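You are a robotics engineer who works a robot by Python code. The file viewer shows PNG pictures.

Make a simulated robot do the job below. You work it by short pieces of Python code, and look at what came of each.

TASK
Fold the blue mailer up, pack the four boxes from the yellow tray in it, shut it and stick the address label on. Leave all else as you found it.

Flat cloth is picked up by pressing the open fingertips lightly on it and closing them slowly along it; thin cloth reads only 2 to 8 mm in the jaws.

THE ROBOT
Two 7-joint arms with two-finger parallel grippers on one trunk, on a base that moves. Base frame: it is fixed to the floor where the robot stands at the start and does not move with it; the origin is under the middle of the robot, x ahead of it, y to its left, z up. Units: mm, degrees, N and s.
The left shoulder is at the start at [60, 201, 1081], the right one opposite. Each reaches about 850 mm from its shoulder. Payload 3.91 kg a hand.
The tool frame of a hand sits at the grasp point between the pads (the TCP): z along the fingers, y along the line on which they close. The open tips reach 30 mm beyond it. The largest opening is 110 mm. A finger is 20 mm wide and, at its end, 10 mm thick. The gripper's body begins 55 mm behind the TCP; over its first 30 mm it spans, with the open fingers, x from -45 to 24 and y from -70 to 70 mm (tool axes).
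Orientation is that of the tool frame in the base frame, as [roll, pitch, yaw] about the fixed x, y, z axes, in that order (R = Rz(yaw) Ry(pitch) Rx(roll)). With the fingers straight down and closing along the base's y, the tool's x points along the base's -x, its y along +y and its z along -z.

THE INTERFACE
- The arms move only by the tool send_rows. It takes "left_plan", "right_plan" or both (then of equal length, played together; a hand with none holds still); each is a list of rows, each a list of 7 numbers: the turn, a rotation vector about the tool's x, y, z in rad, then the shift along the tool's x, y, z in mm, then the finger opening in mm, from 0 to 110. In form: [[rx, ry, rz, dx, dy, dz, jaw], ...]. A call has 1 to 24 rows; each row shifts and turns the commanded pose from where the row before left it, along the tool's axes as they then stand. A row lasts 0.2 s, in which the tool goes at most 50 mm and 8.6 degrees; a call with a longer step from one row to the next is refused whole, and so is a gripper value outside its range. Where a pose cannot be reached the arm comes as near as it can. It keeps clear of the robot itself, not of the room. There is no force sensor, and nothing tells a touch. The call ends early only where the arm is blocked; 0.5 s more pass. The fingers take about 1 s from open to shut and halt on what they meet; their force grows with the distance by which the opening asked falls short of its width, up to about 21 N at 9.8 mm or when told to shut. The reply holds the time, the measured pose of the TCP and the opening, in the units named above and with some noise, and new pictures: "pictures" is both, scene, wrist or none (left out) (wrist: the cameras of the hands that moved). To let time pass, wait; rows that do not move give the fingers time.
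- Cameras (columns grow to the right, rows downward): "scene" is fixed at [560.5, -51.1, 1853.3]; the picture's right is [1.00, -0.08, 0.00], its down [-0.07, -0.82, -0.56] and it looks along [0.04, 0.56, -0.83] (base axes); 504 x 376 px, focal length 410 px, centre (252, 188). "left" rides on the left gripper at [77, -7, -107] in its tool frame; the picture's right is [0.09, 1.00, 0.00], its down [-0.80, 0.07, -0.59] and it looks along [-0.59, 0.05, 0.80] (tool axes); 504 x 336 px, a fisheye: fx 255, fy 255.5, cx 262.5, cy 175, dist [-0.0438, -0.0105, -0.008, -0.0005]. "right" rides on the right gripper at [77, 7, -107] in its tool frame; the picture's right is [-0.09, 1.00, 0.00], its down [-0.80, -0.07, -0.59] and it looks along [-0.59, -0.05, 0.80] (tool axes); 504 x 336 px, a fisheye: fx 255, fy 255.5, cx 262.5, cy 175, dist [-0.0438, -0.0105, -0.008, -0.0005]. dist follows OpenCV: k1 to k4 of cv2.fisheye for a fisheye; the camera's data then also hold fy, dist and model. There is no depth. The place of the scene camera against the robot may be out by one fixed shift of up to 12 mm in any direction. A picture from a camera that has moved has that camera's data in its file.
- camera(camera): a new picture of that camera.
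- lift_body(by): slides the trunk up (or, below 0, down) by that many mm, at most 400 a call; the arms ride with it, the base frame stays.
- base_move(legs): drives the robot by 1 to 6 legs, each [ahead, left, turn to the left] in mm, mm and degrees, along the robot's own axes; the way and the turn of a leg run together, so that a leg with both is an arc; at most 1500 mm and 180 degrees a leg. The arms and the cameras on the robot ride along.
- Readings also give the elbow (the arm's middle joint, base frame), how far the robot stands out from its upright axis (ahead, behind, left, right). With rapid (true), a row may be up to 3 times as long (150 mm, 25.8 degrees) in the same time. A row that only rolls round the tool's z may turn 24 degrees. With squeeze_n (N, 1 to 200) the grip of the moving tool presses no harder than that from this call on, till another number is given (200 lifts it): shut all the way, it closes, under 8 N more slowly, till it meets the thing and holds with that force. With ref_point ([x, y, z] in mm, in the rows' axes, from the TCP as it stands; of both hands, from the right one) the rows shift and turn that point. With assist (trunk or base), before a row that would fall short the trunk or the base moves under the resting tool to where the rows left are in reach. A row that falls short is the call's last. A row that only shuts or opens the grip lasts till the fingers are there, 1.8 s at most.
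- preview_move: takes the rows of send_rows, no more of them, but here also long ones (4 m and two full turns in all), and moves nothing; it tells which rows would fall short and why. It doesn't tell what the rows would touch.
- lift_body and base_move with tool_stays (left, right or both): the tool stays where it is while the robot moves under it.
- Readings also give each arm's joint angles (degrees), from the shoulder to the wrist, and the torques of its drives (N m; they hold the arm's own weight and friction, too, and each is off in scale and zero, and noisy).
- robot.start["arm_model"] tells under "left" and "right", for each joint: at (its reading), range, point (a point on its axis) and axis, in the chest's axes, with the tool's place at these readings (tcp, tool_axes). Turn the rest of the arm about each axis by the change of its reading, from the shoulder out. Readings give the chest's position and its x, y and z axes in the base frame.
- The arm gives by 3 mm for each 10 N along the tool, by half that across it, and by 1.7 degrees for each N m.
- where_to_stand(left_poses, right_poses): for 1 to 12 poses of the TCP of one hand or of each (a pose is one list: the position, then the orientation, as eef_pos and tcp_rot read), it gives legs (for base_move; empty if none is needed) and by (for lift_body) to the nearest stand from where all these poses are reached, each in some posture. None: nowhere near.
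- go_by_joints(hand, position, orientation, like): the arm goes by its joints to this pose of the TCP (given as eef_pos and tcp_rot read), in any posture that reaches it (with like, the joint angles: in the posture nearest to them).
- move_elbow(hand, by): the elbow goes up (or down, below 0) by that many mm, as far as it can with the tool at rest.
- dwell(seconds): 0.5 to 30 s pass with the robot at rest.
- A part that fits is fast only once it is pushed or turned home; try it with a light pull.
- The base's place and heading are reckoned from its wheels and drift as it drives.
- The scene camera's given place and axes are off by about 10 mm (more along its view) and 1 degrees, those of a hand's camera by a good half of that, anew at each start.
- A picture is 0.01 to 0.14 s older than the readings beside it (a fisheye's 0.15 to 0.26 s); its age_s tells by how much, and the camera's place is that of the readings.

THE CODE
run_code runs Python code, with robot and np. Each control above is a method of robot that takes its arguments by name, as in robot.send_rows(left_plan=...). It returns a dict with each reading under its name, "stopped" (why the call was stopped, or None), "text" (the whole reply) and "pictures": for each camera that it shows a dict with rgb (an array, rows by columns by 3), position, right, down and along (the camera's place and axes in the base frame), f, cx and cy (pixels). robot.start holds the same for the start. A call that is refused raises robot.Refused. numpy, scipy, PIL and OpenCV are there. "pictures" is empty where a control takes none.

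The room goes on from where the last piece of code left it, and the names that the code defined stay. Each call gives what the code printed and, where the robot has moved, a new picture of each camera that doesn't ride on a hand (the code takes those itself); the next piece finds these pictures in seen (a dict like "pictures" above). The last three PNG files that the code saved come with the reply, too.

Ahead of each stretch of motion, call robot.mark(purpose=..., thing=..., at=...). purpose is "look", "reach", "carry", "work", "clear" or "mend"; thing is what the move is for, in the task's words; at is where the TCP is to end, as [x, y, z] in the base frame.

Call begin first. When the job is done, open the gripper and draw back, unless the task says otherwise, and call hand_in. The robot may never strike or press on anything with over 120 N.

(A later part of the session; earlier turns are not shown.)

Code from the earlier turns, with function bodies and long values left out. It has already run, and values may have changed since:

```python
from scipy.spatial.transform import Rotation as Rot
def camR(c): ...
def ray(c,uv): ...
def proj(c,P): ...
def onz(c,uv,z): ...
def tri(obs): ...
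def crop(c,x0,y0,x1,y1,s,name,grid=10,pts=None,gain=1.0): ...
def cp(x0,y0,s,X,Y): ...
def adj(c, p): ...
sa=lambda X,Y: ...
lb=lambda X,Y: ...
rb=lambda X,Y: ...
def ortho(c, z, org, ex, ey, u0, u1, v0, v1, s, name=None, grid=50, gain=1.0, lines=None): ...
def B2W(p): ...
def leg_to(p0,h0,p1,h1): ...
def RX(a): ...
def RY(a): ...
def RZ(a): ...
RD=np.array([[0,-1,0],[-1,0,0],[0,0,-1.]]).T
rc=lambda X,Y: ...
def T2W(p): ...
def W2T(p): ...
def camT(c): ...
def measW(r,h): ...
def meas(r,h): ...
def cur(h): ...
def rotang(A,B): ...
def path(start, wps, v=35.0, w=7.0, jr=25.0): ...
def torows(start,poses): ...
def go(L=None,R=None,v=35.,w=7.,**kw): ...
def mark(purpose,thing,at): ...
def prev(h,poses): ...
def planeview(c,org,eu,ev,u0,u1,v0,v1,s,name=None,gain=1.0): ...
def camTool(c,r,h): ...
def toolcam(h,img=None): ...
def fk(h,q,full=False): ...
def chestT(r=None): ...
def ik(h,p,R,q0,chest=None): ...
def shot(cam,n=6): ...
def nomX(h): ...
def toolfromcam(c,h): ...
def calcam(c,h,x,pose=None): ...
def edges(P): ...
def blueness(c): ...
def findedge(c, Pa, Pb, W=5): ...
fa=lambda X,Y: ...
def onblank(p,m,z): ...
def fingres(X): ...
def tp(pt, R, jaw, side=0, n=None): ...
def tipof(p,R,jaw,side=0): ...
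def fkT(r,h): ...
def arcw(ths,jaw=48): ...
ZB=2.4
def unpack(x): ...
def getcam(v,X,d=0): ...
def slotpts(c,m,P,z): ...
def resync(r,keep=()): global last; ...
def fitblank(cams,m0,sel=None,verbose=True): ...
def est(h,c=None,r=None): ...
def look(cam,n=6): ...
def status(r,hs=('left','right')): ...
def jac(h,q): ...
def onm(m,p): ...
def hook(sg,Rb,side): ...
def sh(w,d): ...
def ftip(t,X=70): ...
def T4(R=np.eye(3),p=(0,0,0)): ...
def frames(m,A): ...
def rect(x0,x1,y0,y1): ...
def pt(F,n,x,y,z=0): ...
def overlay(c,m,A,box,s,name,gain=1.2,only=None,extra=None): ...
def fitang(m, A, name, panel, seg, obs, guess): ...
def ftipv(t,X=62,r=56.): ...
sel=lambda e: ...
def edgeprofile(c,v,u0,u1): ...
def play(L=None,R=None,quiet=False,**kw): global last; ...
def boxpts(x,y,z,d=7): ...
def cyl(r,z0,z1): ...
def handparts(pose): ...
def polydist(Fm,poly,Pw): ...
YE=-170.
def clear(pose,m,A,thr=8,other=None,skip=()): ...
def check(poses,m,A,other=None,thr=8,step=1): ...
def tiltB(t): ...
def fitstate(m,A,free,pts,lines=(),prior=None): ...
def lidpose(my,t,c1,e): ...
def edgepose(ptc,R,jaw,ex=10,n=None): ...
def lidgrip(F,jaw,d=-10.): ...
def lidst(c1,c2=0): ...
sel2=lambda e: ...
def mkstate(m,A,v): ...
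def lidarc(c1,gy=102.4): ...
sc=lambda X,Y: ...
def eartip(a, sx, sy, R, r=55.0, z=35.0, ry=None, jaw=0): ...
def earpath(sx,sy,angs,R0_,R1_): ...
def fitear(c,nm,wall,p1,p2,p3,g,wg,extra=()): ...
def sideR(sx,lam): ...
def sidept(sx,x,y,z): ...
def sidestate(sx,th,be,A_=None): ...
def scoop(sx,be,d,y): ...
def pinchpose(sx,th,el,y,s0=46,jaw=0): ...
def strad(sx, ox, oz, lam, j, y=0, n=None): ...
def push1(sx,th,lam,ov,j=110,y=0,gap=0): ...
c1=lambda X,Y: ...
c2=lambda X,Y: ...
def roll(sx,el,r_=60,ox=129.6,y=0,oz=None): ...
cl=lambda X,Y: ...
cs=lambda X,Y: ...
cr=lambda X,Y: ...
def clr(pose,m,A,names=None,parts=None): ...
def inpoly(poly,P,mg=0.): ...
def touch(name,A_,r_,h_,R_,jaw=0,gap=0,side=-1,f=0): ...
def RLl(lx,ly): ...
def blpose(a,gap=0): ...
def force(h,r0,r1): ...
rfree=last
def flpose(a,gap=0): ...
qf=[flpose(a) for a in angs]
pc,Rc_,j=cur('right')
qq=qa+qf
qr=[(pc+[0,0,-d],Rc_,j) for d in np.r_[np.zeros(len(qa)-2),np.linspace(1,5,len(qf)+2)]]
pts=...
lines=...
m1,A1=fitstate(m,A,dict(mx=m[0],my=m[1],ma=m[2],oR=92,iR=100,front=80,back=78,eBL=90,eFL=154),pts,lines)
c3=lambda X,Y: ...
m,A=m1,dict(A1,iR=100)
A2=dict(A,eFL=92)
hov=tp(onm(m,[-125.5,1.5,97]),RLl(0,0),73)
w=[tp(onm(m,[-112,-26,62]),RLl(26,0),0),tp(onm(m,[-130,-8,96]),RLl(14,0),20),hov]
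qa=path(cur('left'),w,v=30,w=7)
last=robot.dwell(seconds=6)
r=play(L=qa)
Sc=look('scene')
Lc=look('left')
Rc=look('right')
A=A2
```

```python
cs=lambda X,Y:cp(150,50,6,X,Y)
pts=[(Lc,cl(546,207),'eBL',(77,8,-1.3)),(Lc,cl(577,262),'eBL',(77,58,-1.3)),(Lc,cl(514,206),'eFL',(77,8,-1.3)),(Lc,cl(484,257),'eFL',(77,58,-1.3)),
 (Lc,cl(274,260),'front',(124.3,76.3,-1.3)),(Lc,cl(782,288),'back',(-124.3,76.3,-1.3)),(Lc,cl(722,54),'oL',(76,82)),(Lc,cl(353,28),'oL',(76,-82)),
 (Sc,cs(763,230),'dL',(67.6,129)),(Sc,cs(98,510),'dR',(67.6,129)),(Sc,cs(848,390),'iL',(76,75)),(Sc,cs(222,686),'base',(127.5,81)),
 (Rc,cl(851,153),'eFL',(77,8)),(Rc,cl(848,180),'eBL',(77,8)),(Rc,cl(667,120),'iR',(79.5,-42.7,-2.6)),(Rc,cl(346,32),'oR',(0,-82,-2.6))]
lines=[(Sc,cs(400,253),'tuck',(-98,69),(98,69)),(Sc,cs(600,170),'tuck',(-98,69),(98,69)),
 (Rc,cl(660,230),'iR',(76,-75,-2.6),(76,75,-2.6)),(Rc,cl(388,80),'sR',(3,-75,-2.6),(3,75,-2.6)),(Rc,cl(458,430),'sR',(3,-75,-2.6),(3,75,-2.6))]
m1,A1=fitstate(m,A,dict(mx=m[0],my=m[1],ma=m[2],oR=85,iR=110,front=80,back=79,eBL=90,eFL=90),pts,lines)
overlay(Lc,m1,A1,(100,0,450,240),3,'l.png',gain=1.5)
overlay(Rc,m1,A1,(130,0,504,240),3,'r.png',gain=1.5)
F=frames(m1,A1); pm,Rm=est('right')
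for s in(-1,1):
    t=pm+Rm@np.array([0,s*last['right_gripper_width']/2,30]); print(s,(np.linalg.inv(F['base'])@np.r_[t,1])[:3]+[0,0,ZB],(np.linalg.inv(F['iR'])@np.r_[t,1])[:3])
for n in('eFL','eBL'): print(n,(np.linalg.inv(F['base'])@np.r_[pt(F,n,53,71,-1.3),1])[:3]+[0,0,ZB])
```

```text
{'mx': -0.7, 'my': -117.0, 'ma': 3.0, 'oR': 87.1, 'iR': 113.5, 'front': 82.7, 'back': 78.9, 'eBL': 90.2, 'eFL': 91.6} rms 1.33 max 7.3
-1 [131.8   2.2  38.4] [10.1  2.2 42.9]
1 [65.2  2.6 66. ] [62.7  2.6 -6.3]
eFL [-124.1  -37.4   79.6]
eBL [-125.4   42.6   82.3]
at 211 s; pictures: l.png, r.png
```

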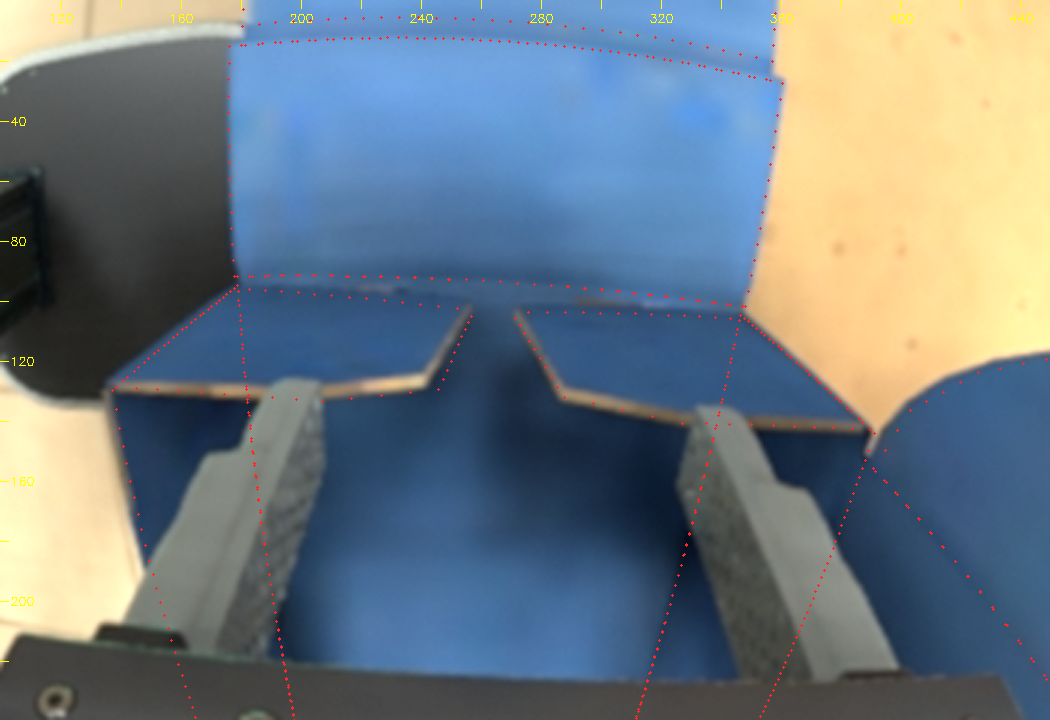

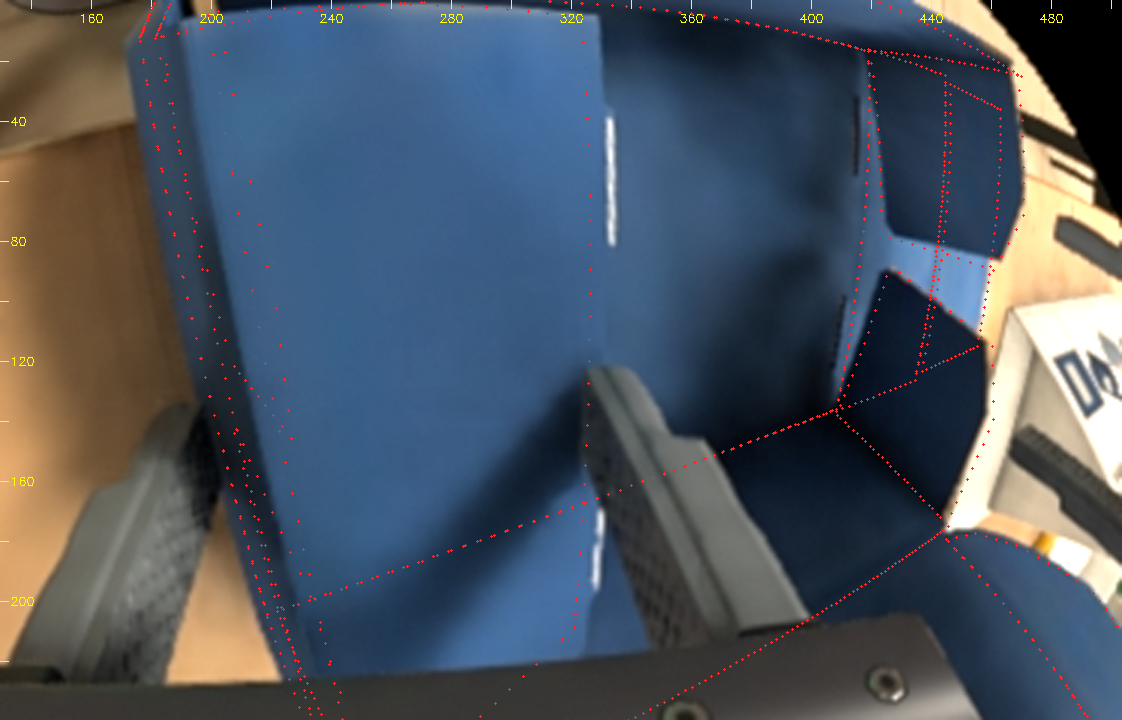

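```python
m,A=m1,A1; m[2]=2.7
R0v=RLl(0,0)
w=[tp(onm(m,[-125,2.5,83]),R0v,70,n=2),tp(onm(m,[-125,0,78]),R0v,60,n=2),tp(onm(m,[-125,-3,73]),R0v,52,n=2),tp(onm(m,[-125,-3,67]),R0v,52,n=2)]
qa=path(cur('left'),w)
lfree=last
mark('work','left ears of the blue mailer, press them down',qa[-1][0])
r=play(L=qa); print('L force',force('left',lfree,r))
Sc=look('scene'); Lc=look('left'); Rc=look('right'); A.update(front=90,back=90)
overlay(Sc,m,A,(150,40,310,180),6,'s.png',gain=1.4)
overlay(Lc,m,A,(0,0,504,336),2,'l.png',gain=1.5)
overlay(Rc,m,A,(0,0,504,336),2,'r.png')
```

```text
left cmd [-125.4 -125.8   97. ] err [1.2 2.2 7.5] rot [ 0.4 -0.1 -0.2] jaw 48.2 q [ -1  37  13 114 -43  43 -41] tq [-2.19, -3.42, -0.22, 1.44, 0.36, 0.19, 0.02]
L force [  1.9  -1.5 -25. ]
at 212 s; pictures: scene, s.png, l.png, r.png
```

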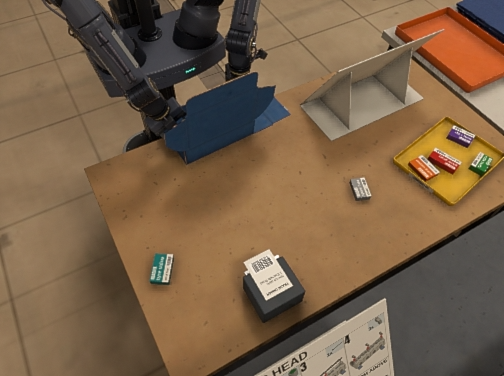

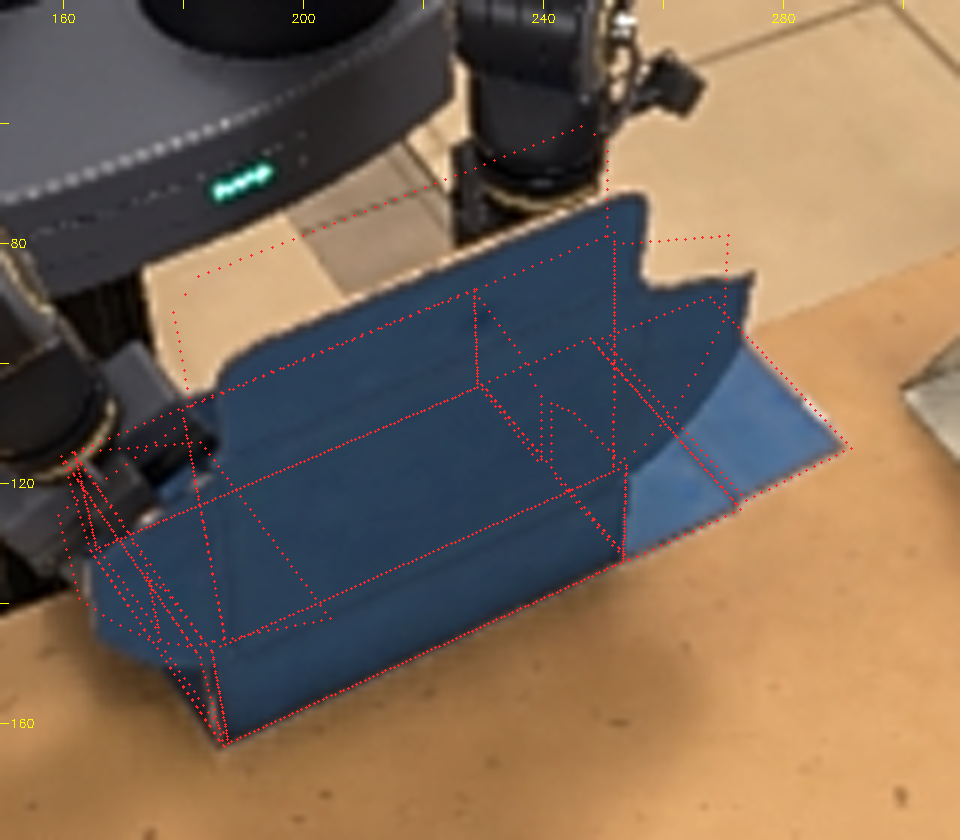

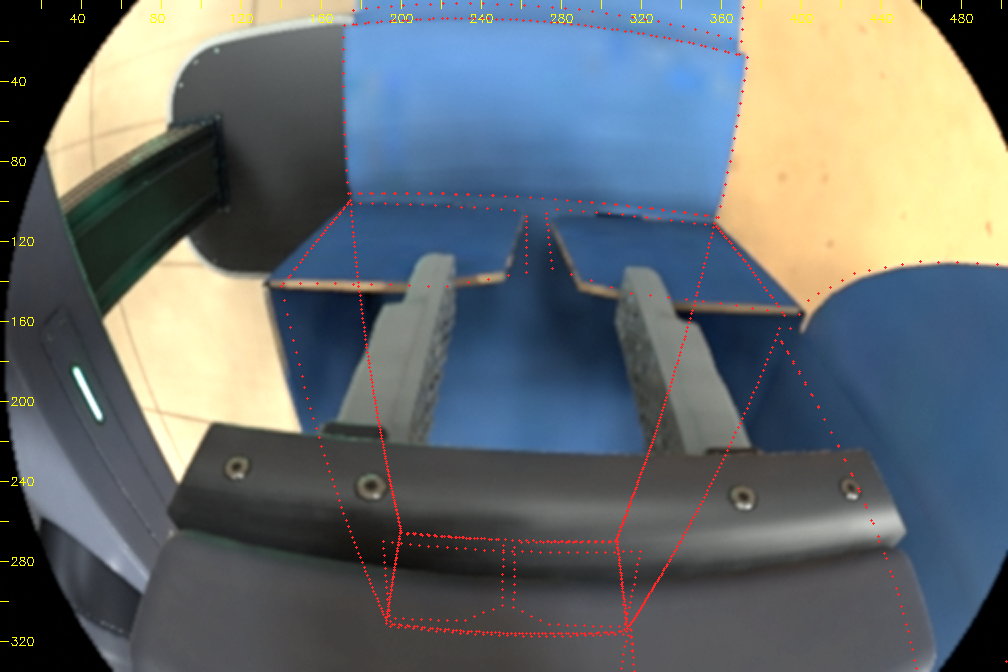

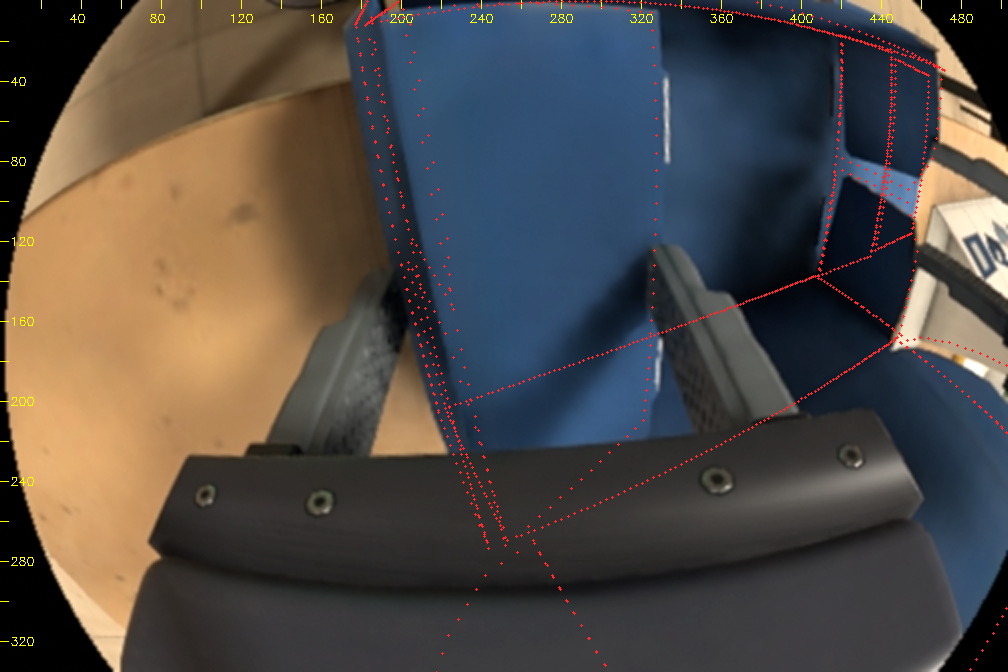

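```python
def roll(sx,el,r_=60,ox=129.4,y=0,dj=0):
    F=frames(np.zeros(3),sidestate(1,90,el-90)); I_=pt(F,'iR',r_,0,-2.6)[[0,2]]
    lam=np.interp(el,[150,165,180,200,220,240,255,270],[45,35,25,16,8,3,2,2]); j=(ox-I_[0])/np.cos(np.radians(lam)); oz=I_[1]-j*np.sin(np.radians(lam))
    return strad(sx,ox,oz,lam,max(0,j+dj),y)
A0={k:v for k,v in A.items() if k not in('oR','iR')}
els=np.linspace(203,243,7)
qb=[roll(1,e,dj=-2) for e in els]
print([(np.round(p[0]),round(p[2])) for p in qb],cur('right')[0])
qa=path(cur('left'),[tp(onm(m,[-125,-4,66]),R0v,34,n=3)])
mark('work','right inner wall of the blue mailer',qb[-1][0])
r=play(L=qa,R=[cur('right')]*2+path(cur('right'),[qb[0]+(2,)])+qb[1:]); print('L force',force('left',lfree,r),'R',force('right',rfree,r))
Sc=look('scene'); Lc=look('left'); Rc=look('right'); A.update(oR=90,iR=153)
overlay(Sc,m,A,(150,40,310,180),6,'s.png',gain=1.4)
overlay(Lc,m,A,(0,0,504,336),2,'l.png',gain=1.5)
overlay(Rc,m,A,(0,0,504,336),2,'r.png')
```

```text
[(array([ 105., -112.,   81.]), 64), (array([ 105., -112.,   77.]), 60), (array([ 106., -112.,   73.]), 56), (array([ 107., -112.,   68.]), 52), (array([ 108., -112.,   64.]), 47), (array([ 110., -112.,   60.]), 42), (array([ 112., -112.,   57.]), 36)] [ 109.3 -108.4   80.8]
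left cmd [-125.4 -126.8   96. ] err [1.3 1.5 3.1] rot [ 0.2  0.1 -0.2] jaw 32.0 q [ -1  37  13 115 -44  42 -40] tq [-2.91, -7.59, 0.77, -0.13, 0.09, 0.37, 0.01]
right cmd [ 112.1 -111.6   56.6] err [ 1.  -0.9 -1.4] rot [ 0.2 -1.5  0.1] jaw 34.9 q [-33  49 -25 111   2  27  12] tq [-6.64, -9.91, 0.14, -3.46, 0.09, 0.05, 0.04]
L force [ -0.   -2.1 -12.8] R [2.8 0.9 5.7]
at 215 s; pictures: scene, s.png, l.png, r.png
```

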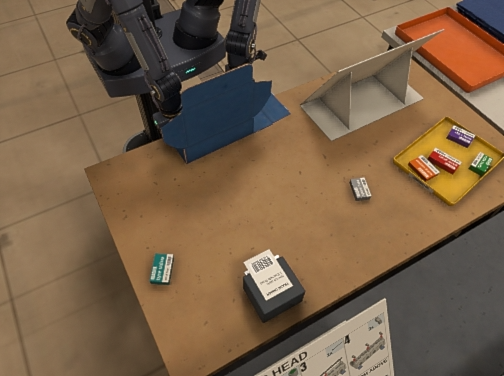

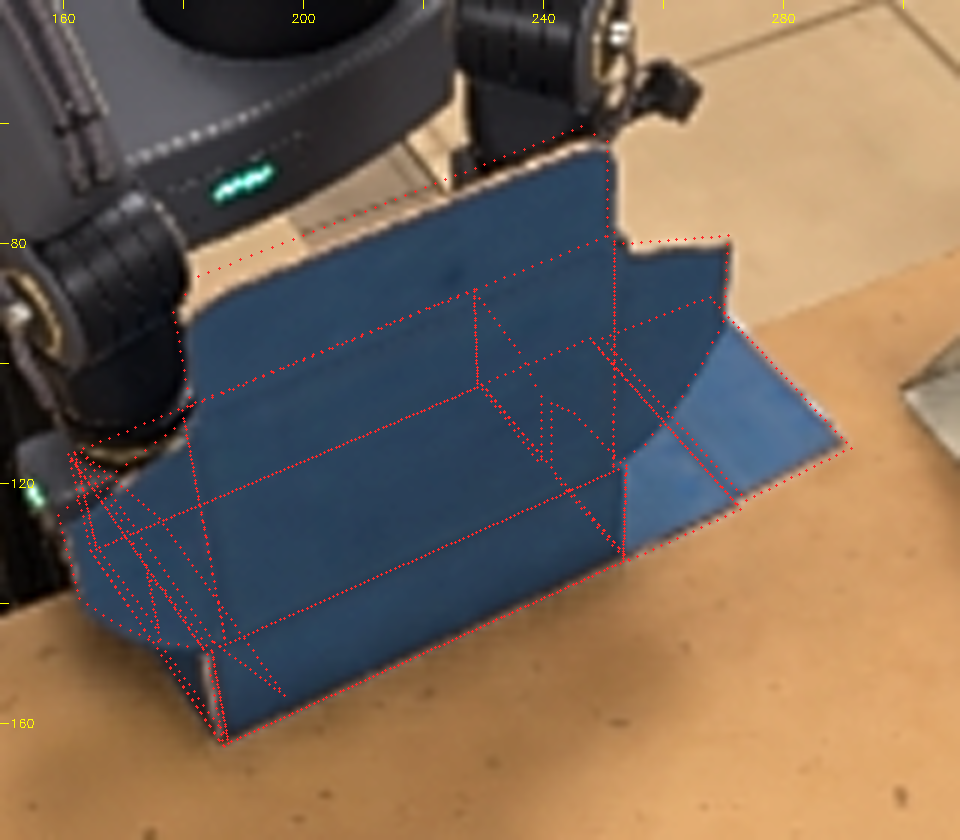

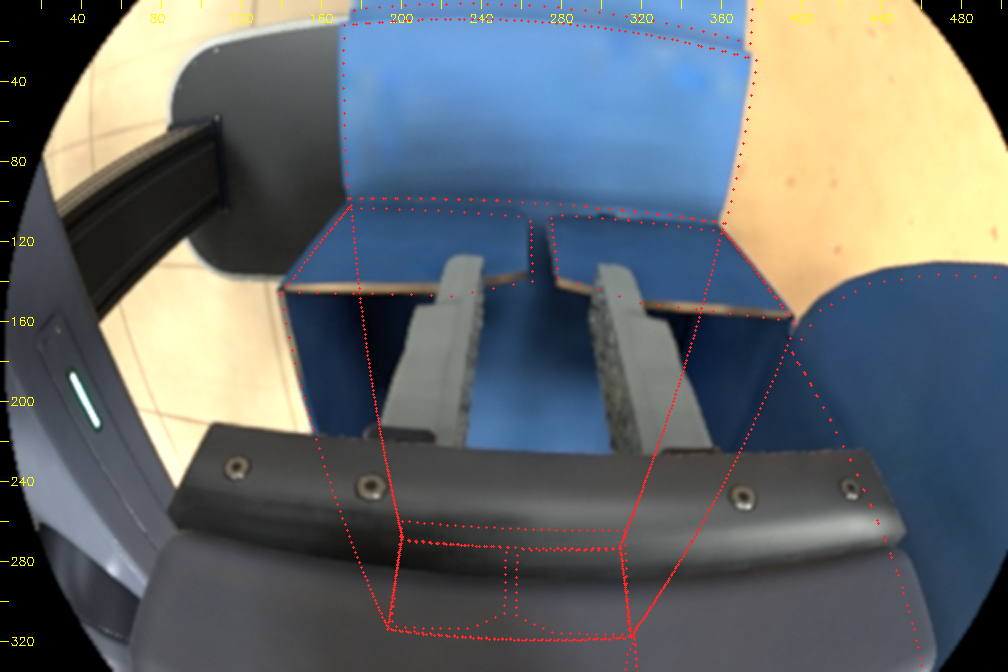

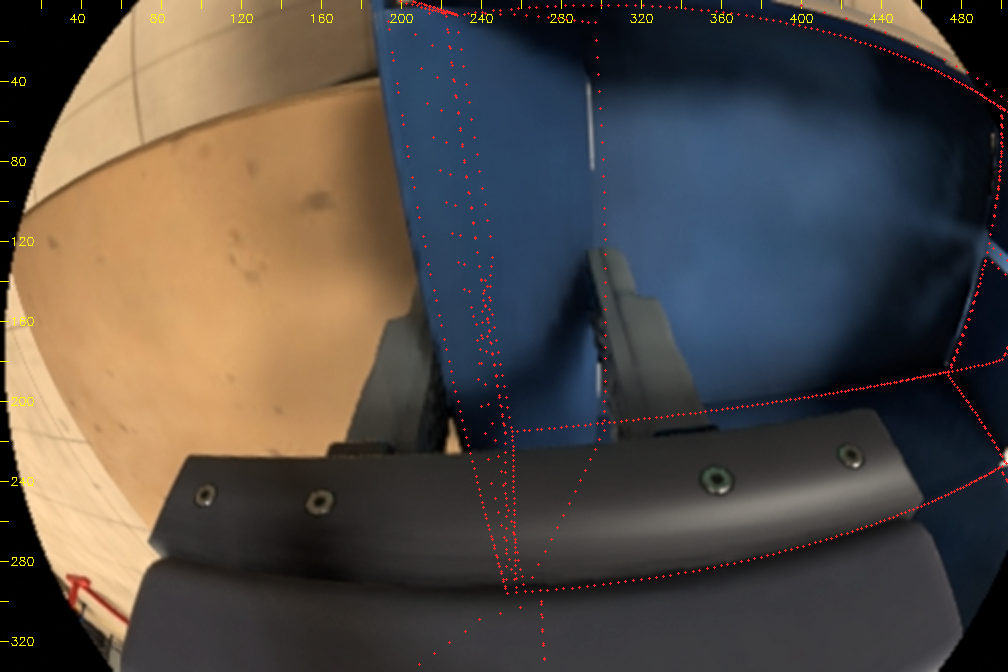

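```python
def endpose(sx,j,z=22,xc=124.5,y=0,n=None): 
    return tp(sidept(sx,xc,y,z),sideR(sx,0),j,0,n)
qb=[roll(1,e,dj=-3) for e in (250,257,264)]+[endpose(1,4),endpose(1,0),endpose(1,0),endpose(1,0)]
print([(np.round(p[0]),round(p[2])) for p in qb])
pl=cur('left')
mark('work','right inner wall of the blue mailer, tabs into the slots',qb[-1][0])
r=play(L=[(pl[0]+[0,0,-2],pl[1],pl[2])],R=qb); print('L force',force('left',lfree,r),'R',force('right',rfree,r))
print(r['text'][-400:])
Rc=look('right'); A.update(oR=90,iR=180)
crop(Rc,130,0,400,240,4,'r.png',gain=1.8)
```

```text
[(array([ 116., -111.,   53.]), 28), (array([ 119., -111.,   51.]), 21), (array([ 122., -111.,   49.]), 14), (array([ 124., -111.,   52.]), 4), (array([ 124., -111.,   52.]), 0), (array([ 124., -111.,   52.]), 0), (array([ 124., -111.,   52.]), 0)]
left cmd [-125.4 -126.8   94. ] err [1.7 1.5 5.2] rot [ 0.3  0.1 -0.2] jaw 32.1 q [ -1  37  13 115 -44  42 -40] tq [-2.89, -5.73, 0.67, -0.02, 0.19, -0.03, 0.01]
right cmd [ 123.7 -111.1   52. ] err [ 0.4 -1.  -0.9] rot [ 0.3 -0.6  0.2] jaw 8.9 q [-33  50 -27 112   0  27  12] tq [-6.22, -9.55, -0.45, -3.07, -0.11, -0.08, 0.04]
L force [  1.8  -0.5 -18.7] R [4.  0.9 4.8]
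, 1336.1]
left joints allow a turn about the tool's z of: [150.0, -300.0]
right joints allow a turn about the tool's z of: [210.0, -240.0]
trunk travel left (down, up): [-527.0, 63.0]
robot x, y, heading: [330.3, 1276.4, -64.0]
stands out: [467.0, 287.0, 360.0, 297.0]
chest position: [327.6, 1273.2, 1081.7]
chest axes: [[0.4381, -0.8989, -0.0013], [0.8989, 0.4381, -0.0001], [0.0007, -0.0012, 1.0]]
at 218 s; pictures: scene, r.png
```

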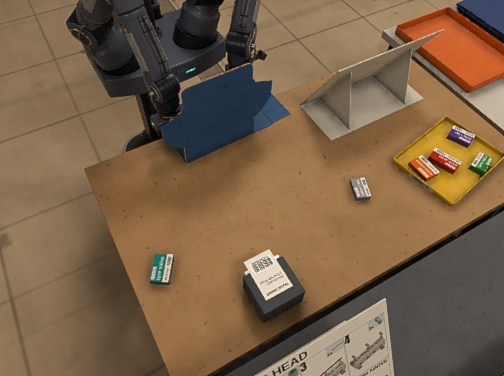

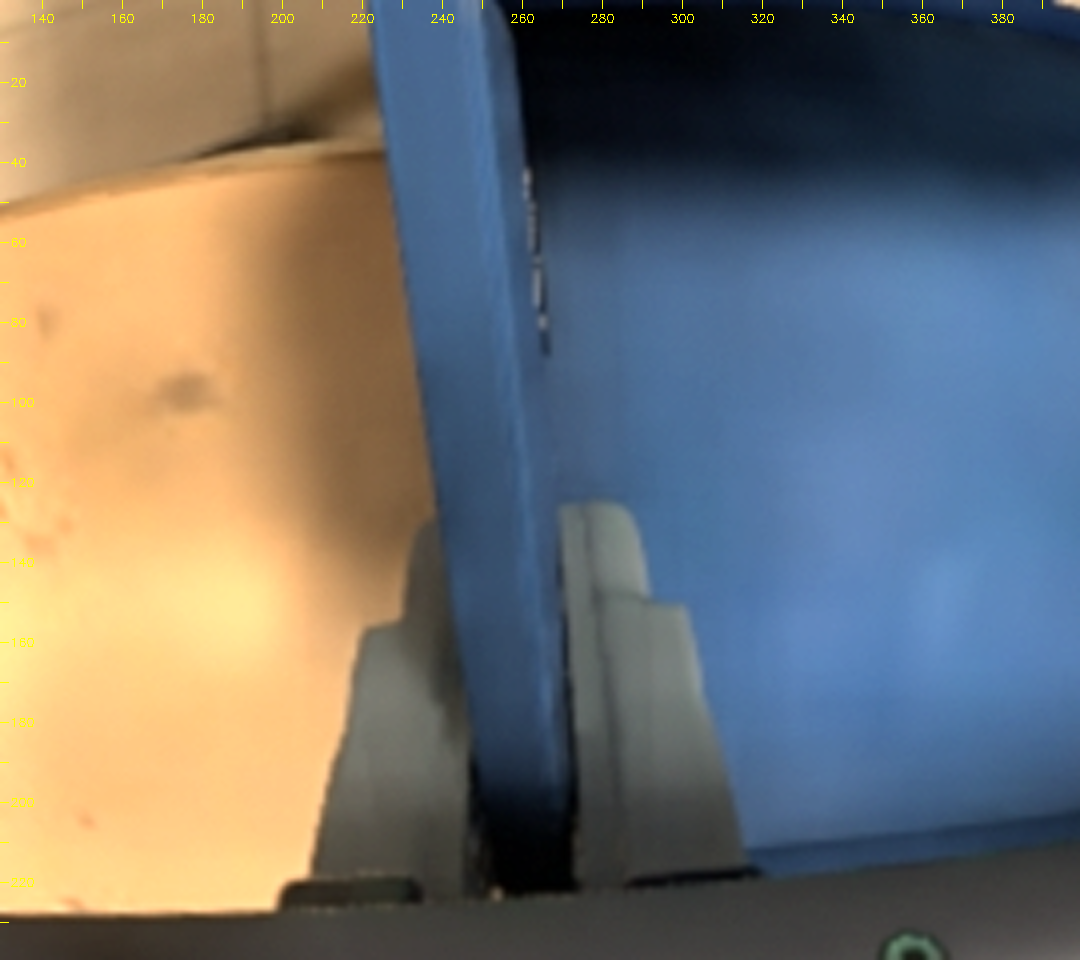

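```python
Rc0=Rc; r0=r
pc,Rc_,j=cur('right')
r=play(R=path(cur('right'),[(pc+[0,0,-6],Rc_,0,2),(pc+[0,0,-6],Rc_,0,1)])); print('R',force('right',r0,r))
print(r['text'])
Rc=look('right',10)
crop(Rc,130,0,400,240,4,'r.png',gain=1.8)
```

```text
right cmd [ 123.7 -111.1   46. ] err [ 1.2 -1.5  3. ] rot [ 0.2 -0.5  0.1] jaw 8.7 q [-33  50 -27 111   0  27  12] tq [-6.15, -7.03, 0.69, -1.94, 0.11, -0.45, 0.07]
R [-2.6 -0.4 -7.8]
time: 218.3
left_eef_pos: [625.1, 967.4, 900.4]
left_tcp_rot: [179.7, -0.2, 27.6]
left_gripper_width: 32.0
left_joint angles: [-1.4, 37.3, 12.9, 114.5, -43.7, 41.9, -40.1]
left_joint torques: [-2.62, -5.55, 0.34, 0.02, 0.23, 0.34, -0.05]
left_elbow: [702.1, 1163.2, 1337.4]
right_eef_pos: [406.5, 849.8, 850.4]
right_tcp_rot: [-179.5, 0.2, 117.9]
right_gripper_width: 8.7
right_joint angles: [-32.9, 50.2, -26.7, 111.4, 0.5, 26.6, 11.7]
right_joint torques: [-6.15, -7.03, 0.69, -1.94, 0.11, -0.45, 0.07]
right_elbow: [321.2, 962.6, 1334.6]
right joints allow a turn about the tool's z of: [210.0, -240.0]
trunk travel left (down, up): [-527.0, 63.0]
robot x, y, heading: [330.2, 1276.4, -64.0]
stands out: [467.0, 287.0, 359.0, 297.0]
chest position: [327.1, 1273.6, 1082.0]
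chest axes: [[0.438, -0.899, -0.0008], [0.899, 0.438, 0.0001], [0.0002, -0.0008, 1.0]]
at 218 s; pictures: scene, r.png
```

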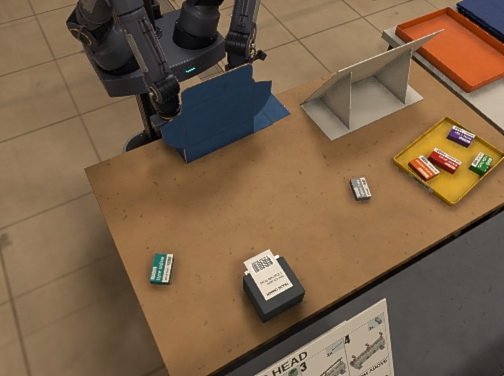

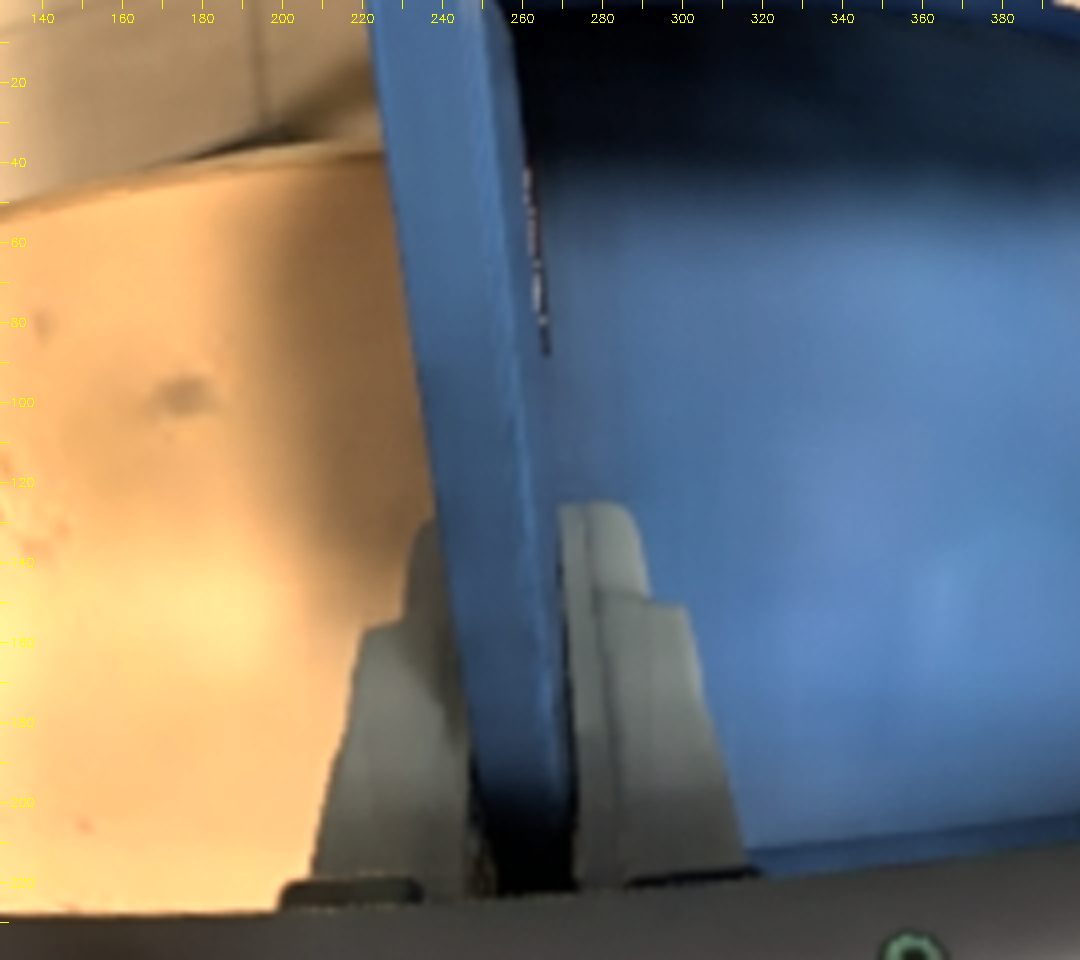

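```python
A.update(front=89,back=88.7,oR=90,iR=180,eBR=90,eFR=90,eBL=90,eFL=91); A0=dict(A)
pre=tp(sidept(-1,308,-58,20),sideR(-1,45),30,1)
pl=cur('left')
w=[(pl[0]+[-8,-8,22],pl[1],32,1),tp(onm(m,[-200,-48,85]),RZ(m[2])@RY(-15)@RZ(-60)@RD,30),pre]
qa=path(pl,w,v=35,w=8)
print(len(qa)); check(qa,m,A,other=[cur('right')],thr=10)
sc_=[tp(sidept(-1,277,-58,-14),sideR(-1,45),30,1)]+[scoop(-1,b,d,-58) for b,d in((4,21),(12,24),(22,27),(32,30),(40,32))]+[pinchpose(-1,0,45,-58,46,6)]
print([(np.round(p[0]),round(p[2])) for p in [pre]+sc_])
prev('left',qa+sc_)
```

```text
15
[(array([-316., -190.,   52.]), 30), (array([-285., -188.,   18.]), 30), (array([-284., -188.,   21.]), 25), (array([-281., -188.,   29.]), 22), (array([-277., -188.,   39.]), 18), (array([-271., -188.,   48.]), 13), (array([-265., -187.,   55.]), 9), (array([-262., -187.,   58.]), 6)]
left preview: every row is in reach
at 218 s; pictures: scene
```

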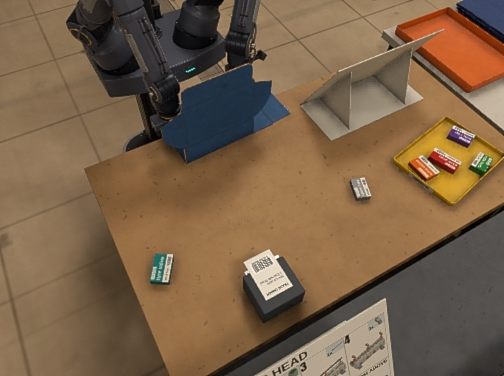

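```python
pc,Rc_,j=cur('right')
mark('reach','left inner wall of the blue mailer',qa[-1][0])
r=play(L=[cur('left')]+qa,R=[(pc+[0,0,-4],Rc_,0)]); print('R',force('right',r0,r))
Sc=look('scene'); Lc=look('left'); Rc=look('right')
edge=[[np.array([-500,YE,0.]),np.array([300,YE,0.])]]
overlay(Sc,m,A,(150,40,330,180),5,'s.png',gain=1.4,extra=edge)
overlay(Lc,m,A,(0,0,504,336),2,'l.png',gain=1.3,extra=edge)
overlay(Rc,m,A,(0,0,504,336),2,'r.png',extra=edge)
```

```text
left cmd [-316.2 -189.9   51.8] err [-0.1 -0.3 -2.9] rot [ 0.  -0.2 -0.1] jaw 30.8 q [ 56  40  14 104  12  54 -51] tq [-3.43, -14.36, 2.44, -1.49, 0.46, 0.64, 0.1]
right cmd [ 123.7 -111.1   42. ] err [ 0.5 -0.5  5.2] rot [ 0.4 -0.5  0.3] jaw 8.7 q [-33  50 -27 112   0  26  12] tq [-6.07, -4.95, 1.04, -1.87, 0.3, -0.49, 0.24]
R [ -4.1   0.8 -14.6]
at 222 s; pictures: scene, s.png, l.png, r.png
```

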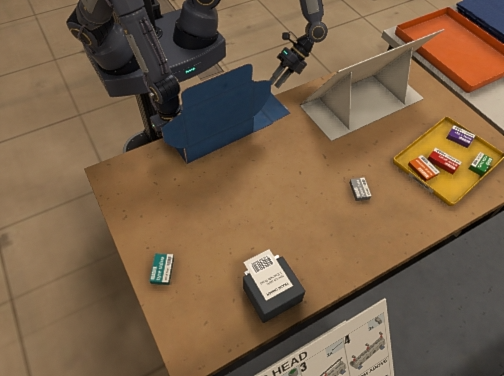

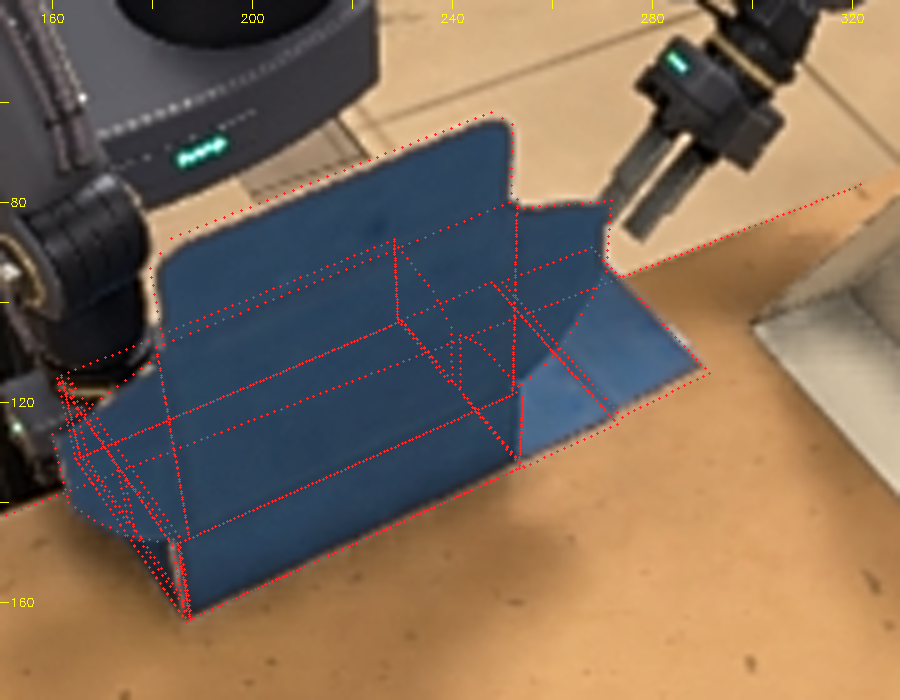

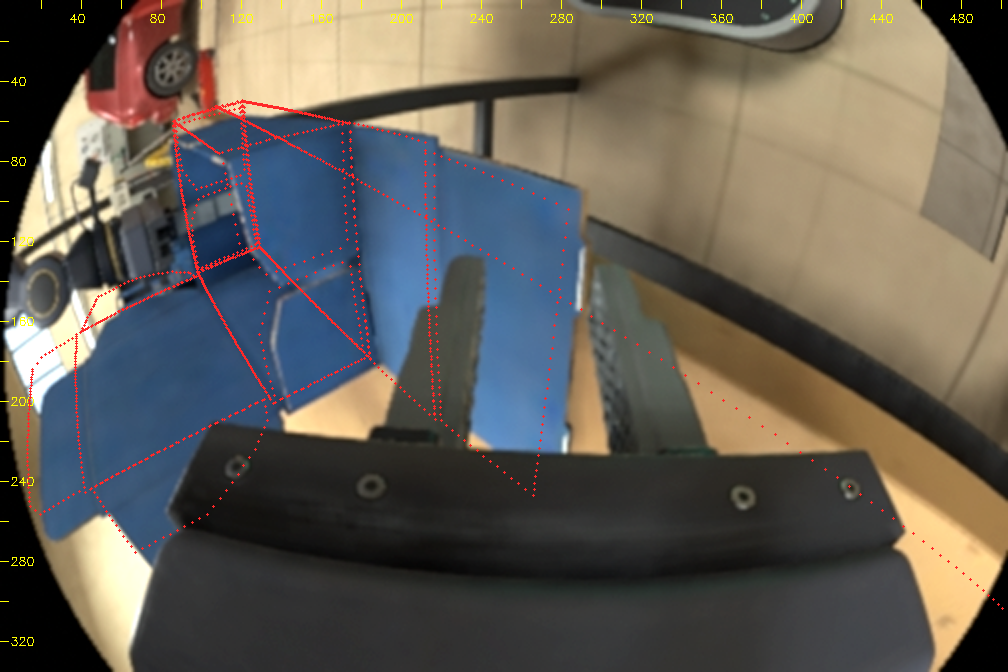

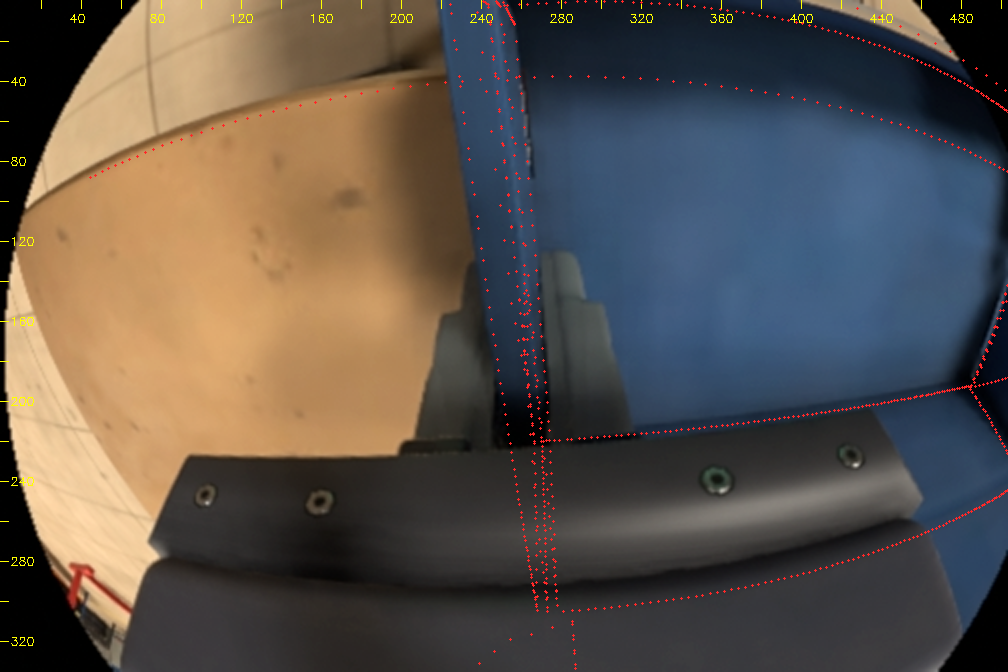

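```python
Lc=look('left')
print(est('left')[0]-cur('left')[0], Lc['tp']-cur('left')[0], np.degrees(Rot.from_matrix(Lc['tR']@cur('left')[1].T).as_rotvec()))
overlay(Lc,m,A,(0,0,504,336),2,'l.png',gain=1.3,extra=edge)
```

```text
[-0.1 -0.3 -2.9] [-0.1 -0.3 -2.9] [ 0.  -0.2 -0.1]
at 222 s; pictures: l.png
```

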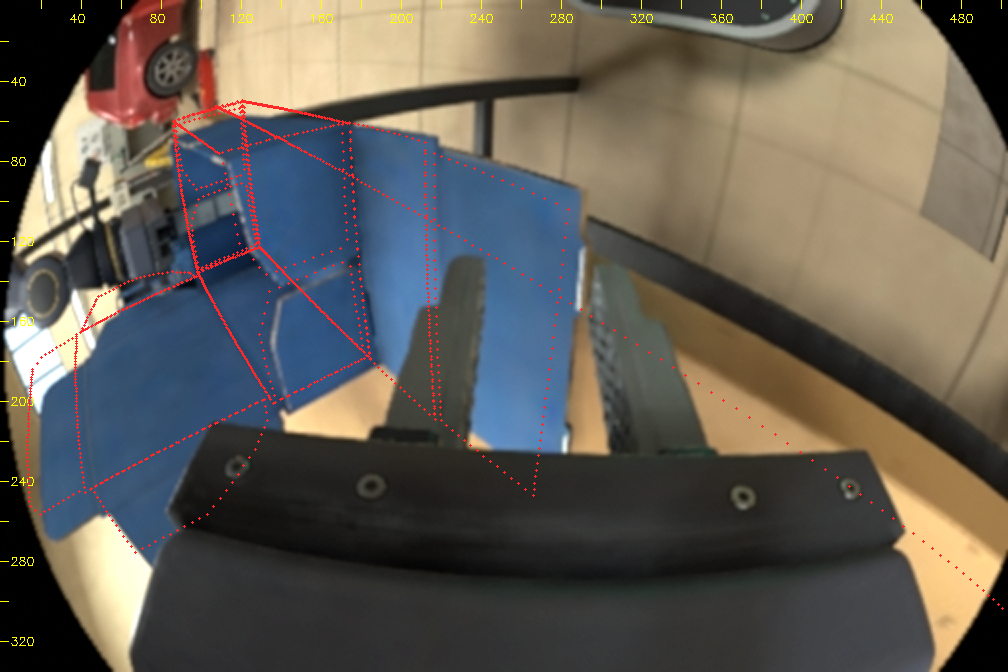

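```python
last=robot.dwell(seconds=0.5)
Lc=look('left'); status(last,('left',))
overlay(Lc,m,A,(0,0,504,336),2,'l.png',gain=1.3,extra=edge)
```

```text
left cmd [-316.2 -189.9   51.8] err [-0.1 -0.1 -2.7] rot [ 0.2 -0.  -0.1] jaw 30.8 q [ 56  40  14 104  12  54 -51] tq [-3.56, -14.98, 2.59, -1.3, 0.35, 0.64, 0.0]
at 222 s; pictures: scene, l.png
```

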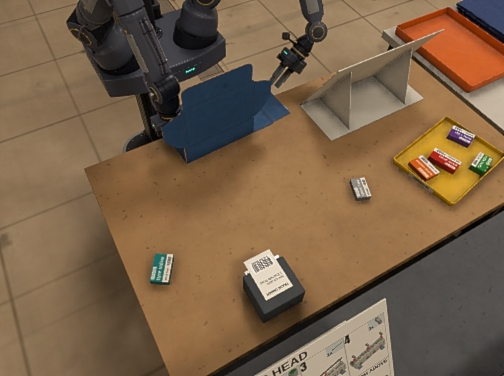

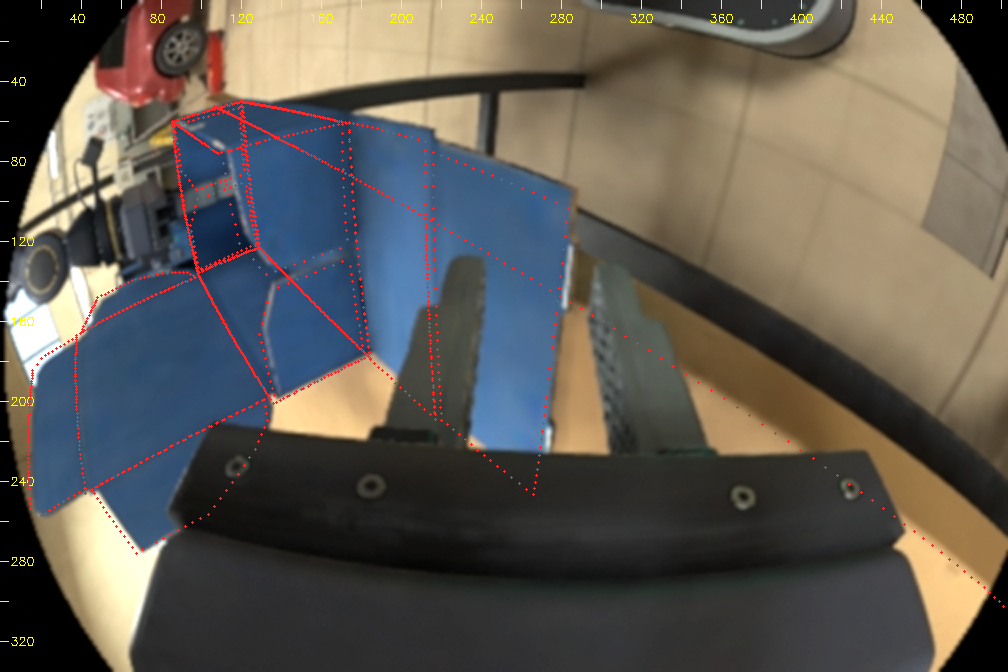

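```python
crop(Lc,160,40,320,240,5,'l.png',gain=1.3)
for uv in((287,93.5),(216.5,64),(217,70),(175,60)): print(uv,(np.linalg.inv(frames(m,A)['base'])@np.r_[onz(Lc,[uv],2.4)[0],1])[:2])
for uv in((284,124),(282,153),(273,214)): print('tab',uv,(np.linalg.inv(frames(m,A)['base'])@np.r_[onz(Lc,[uv],1.2)[0],1])[:2])
```

```text
(287, 93.5) [-287.9  -82.7]
(216.5, 64) [-210.   -88.8]
(217, 70) [-210.8  -83.5]
(175, 60) [-129.9  -82.9]
tab (284, 124) [-287.3  -60. ]
tab (282, 153) [-288.7  -37.2]
tab (273, 214) [-287.6   26.2]
at 222 s; pictures: l.png
```

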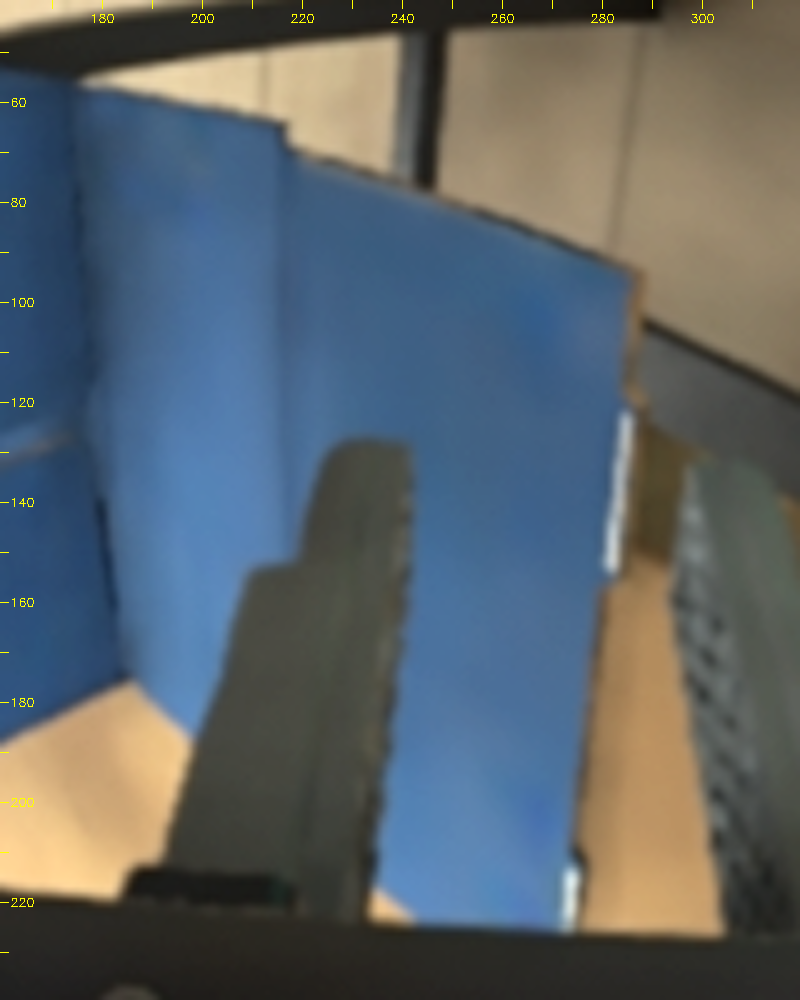

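```python
m=np.array([-0.7,-118.5,3.3]); yy=-52
sc_=[tp(sidept(-1,277,yy,-12),sideR(-1,45),30,1)]+[scoop(-1,b,d,yy) for b,d in((4,21),(12,24),(22,27),(32,30),(40,32))]+[pinchpose(-1,0,45,yy,46,6)]
qa=path(cur('left'),[sc_[0]+(2,)])+sc_[1:]
print([np.round(p[0]) for p in qa])
mark('work','left inner wall of the blue mailer',qa[-1][0])
r=play(L=qa,quiet=True)
pe=qa[-1]
r=play(L=[(pe[0],pe[1],0)],squeeze_n=8)
Sc=look('scene'); Lc=look('left')
A=sidestate(-1,3,42)
overlay(Sc,m,A,(150,40,330,180),5,'s.png',gain=1.4,extra=edge)
overlay(Lc,m,A,(0,0,504,336),2,'l.png',gain=1.3,extra=edge)
```

```text
[array([-301., -188.,   36.]), array([-285., -187.,   20.]), array([-283., -187.,   21.]), array([-281., -187.,   29.]), array([-277., -187.,   39.]), array([-270., -186.,   48.]), array([-264., -186.,   55.]), array([-261., -186.,   58.])]
left cmd [-261.4 -185.6   57.7] err [ 2.1  0.1 -1.6] rot [ 0.1 -0.3  0.2] jaw 2.9 q [ 52  39  16 112  16  46 -48] tq [-2.23, -14.17, 1.37, -0.81, -0.24, 0.31, 0.0]
at 225 s; pictures: scene, s.png, l.png
```

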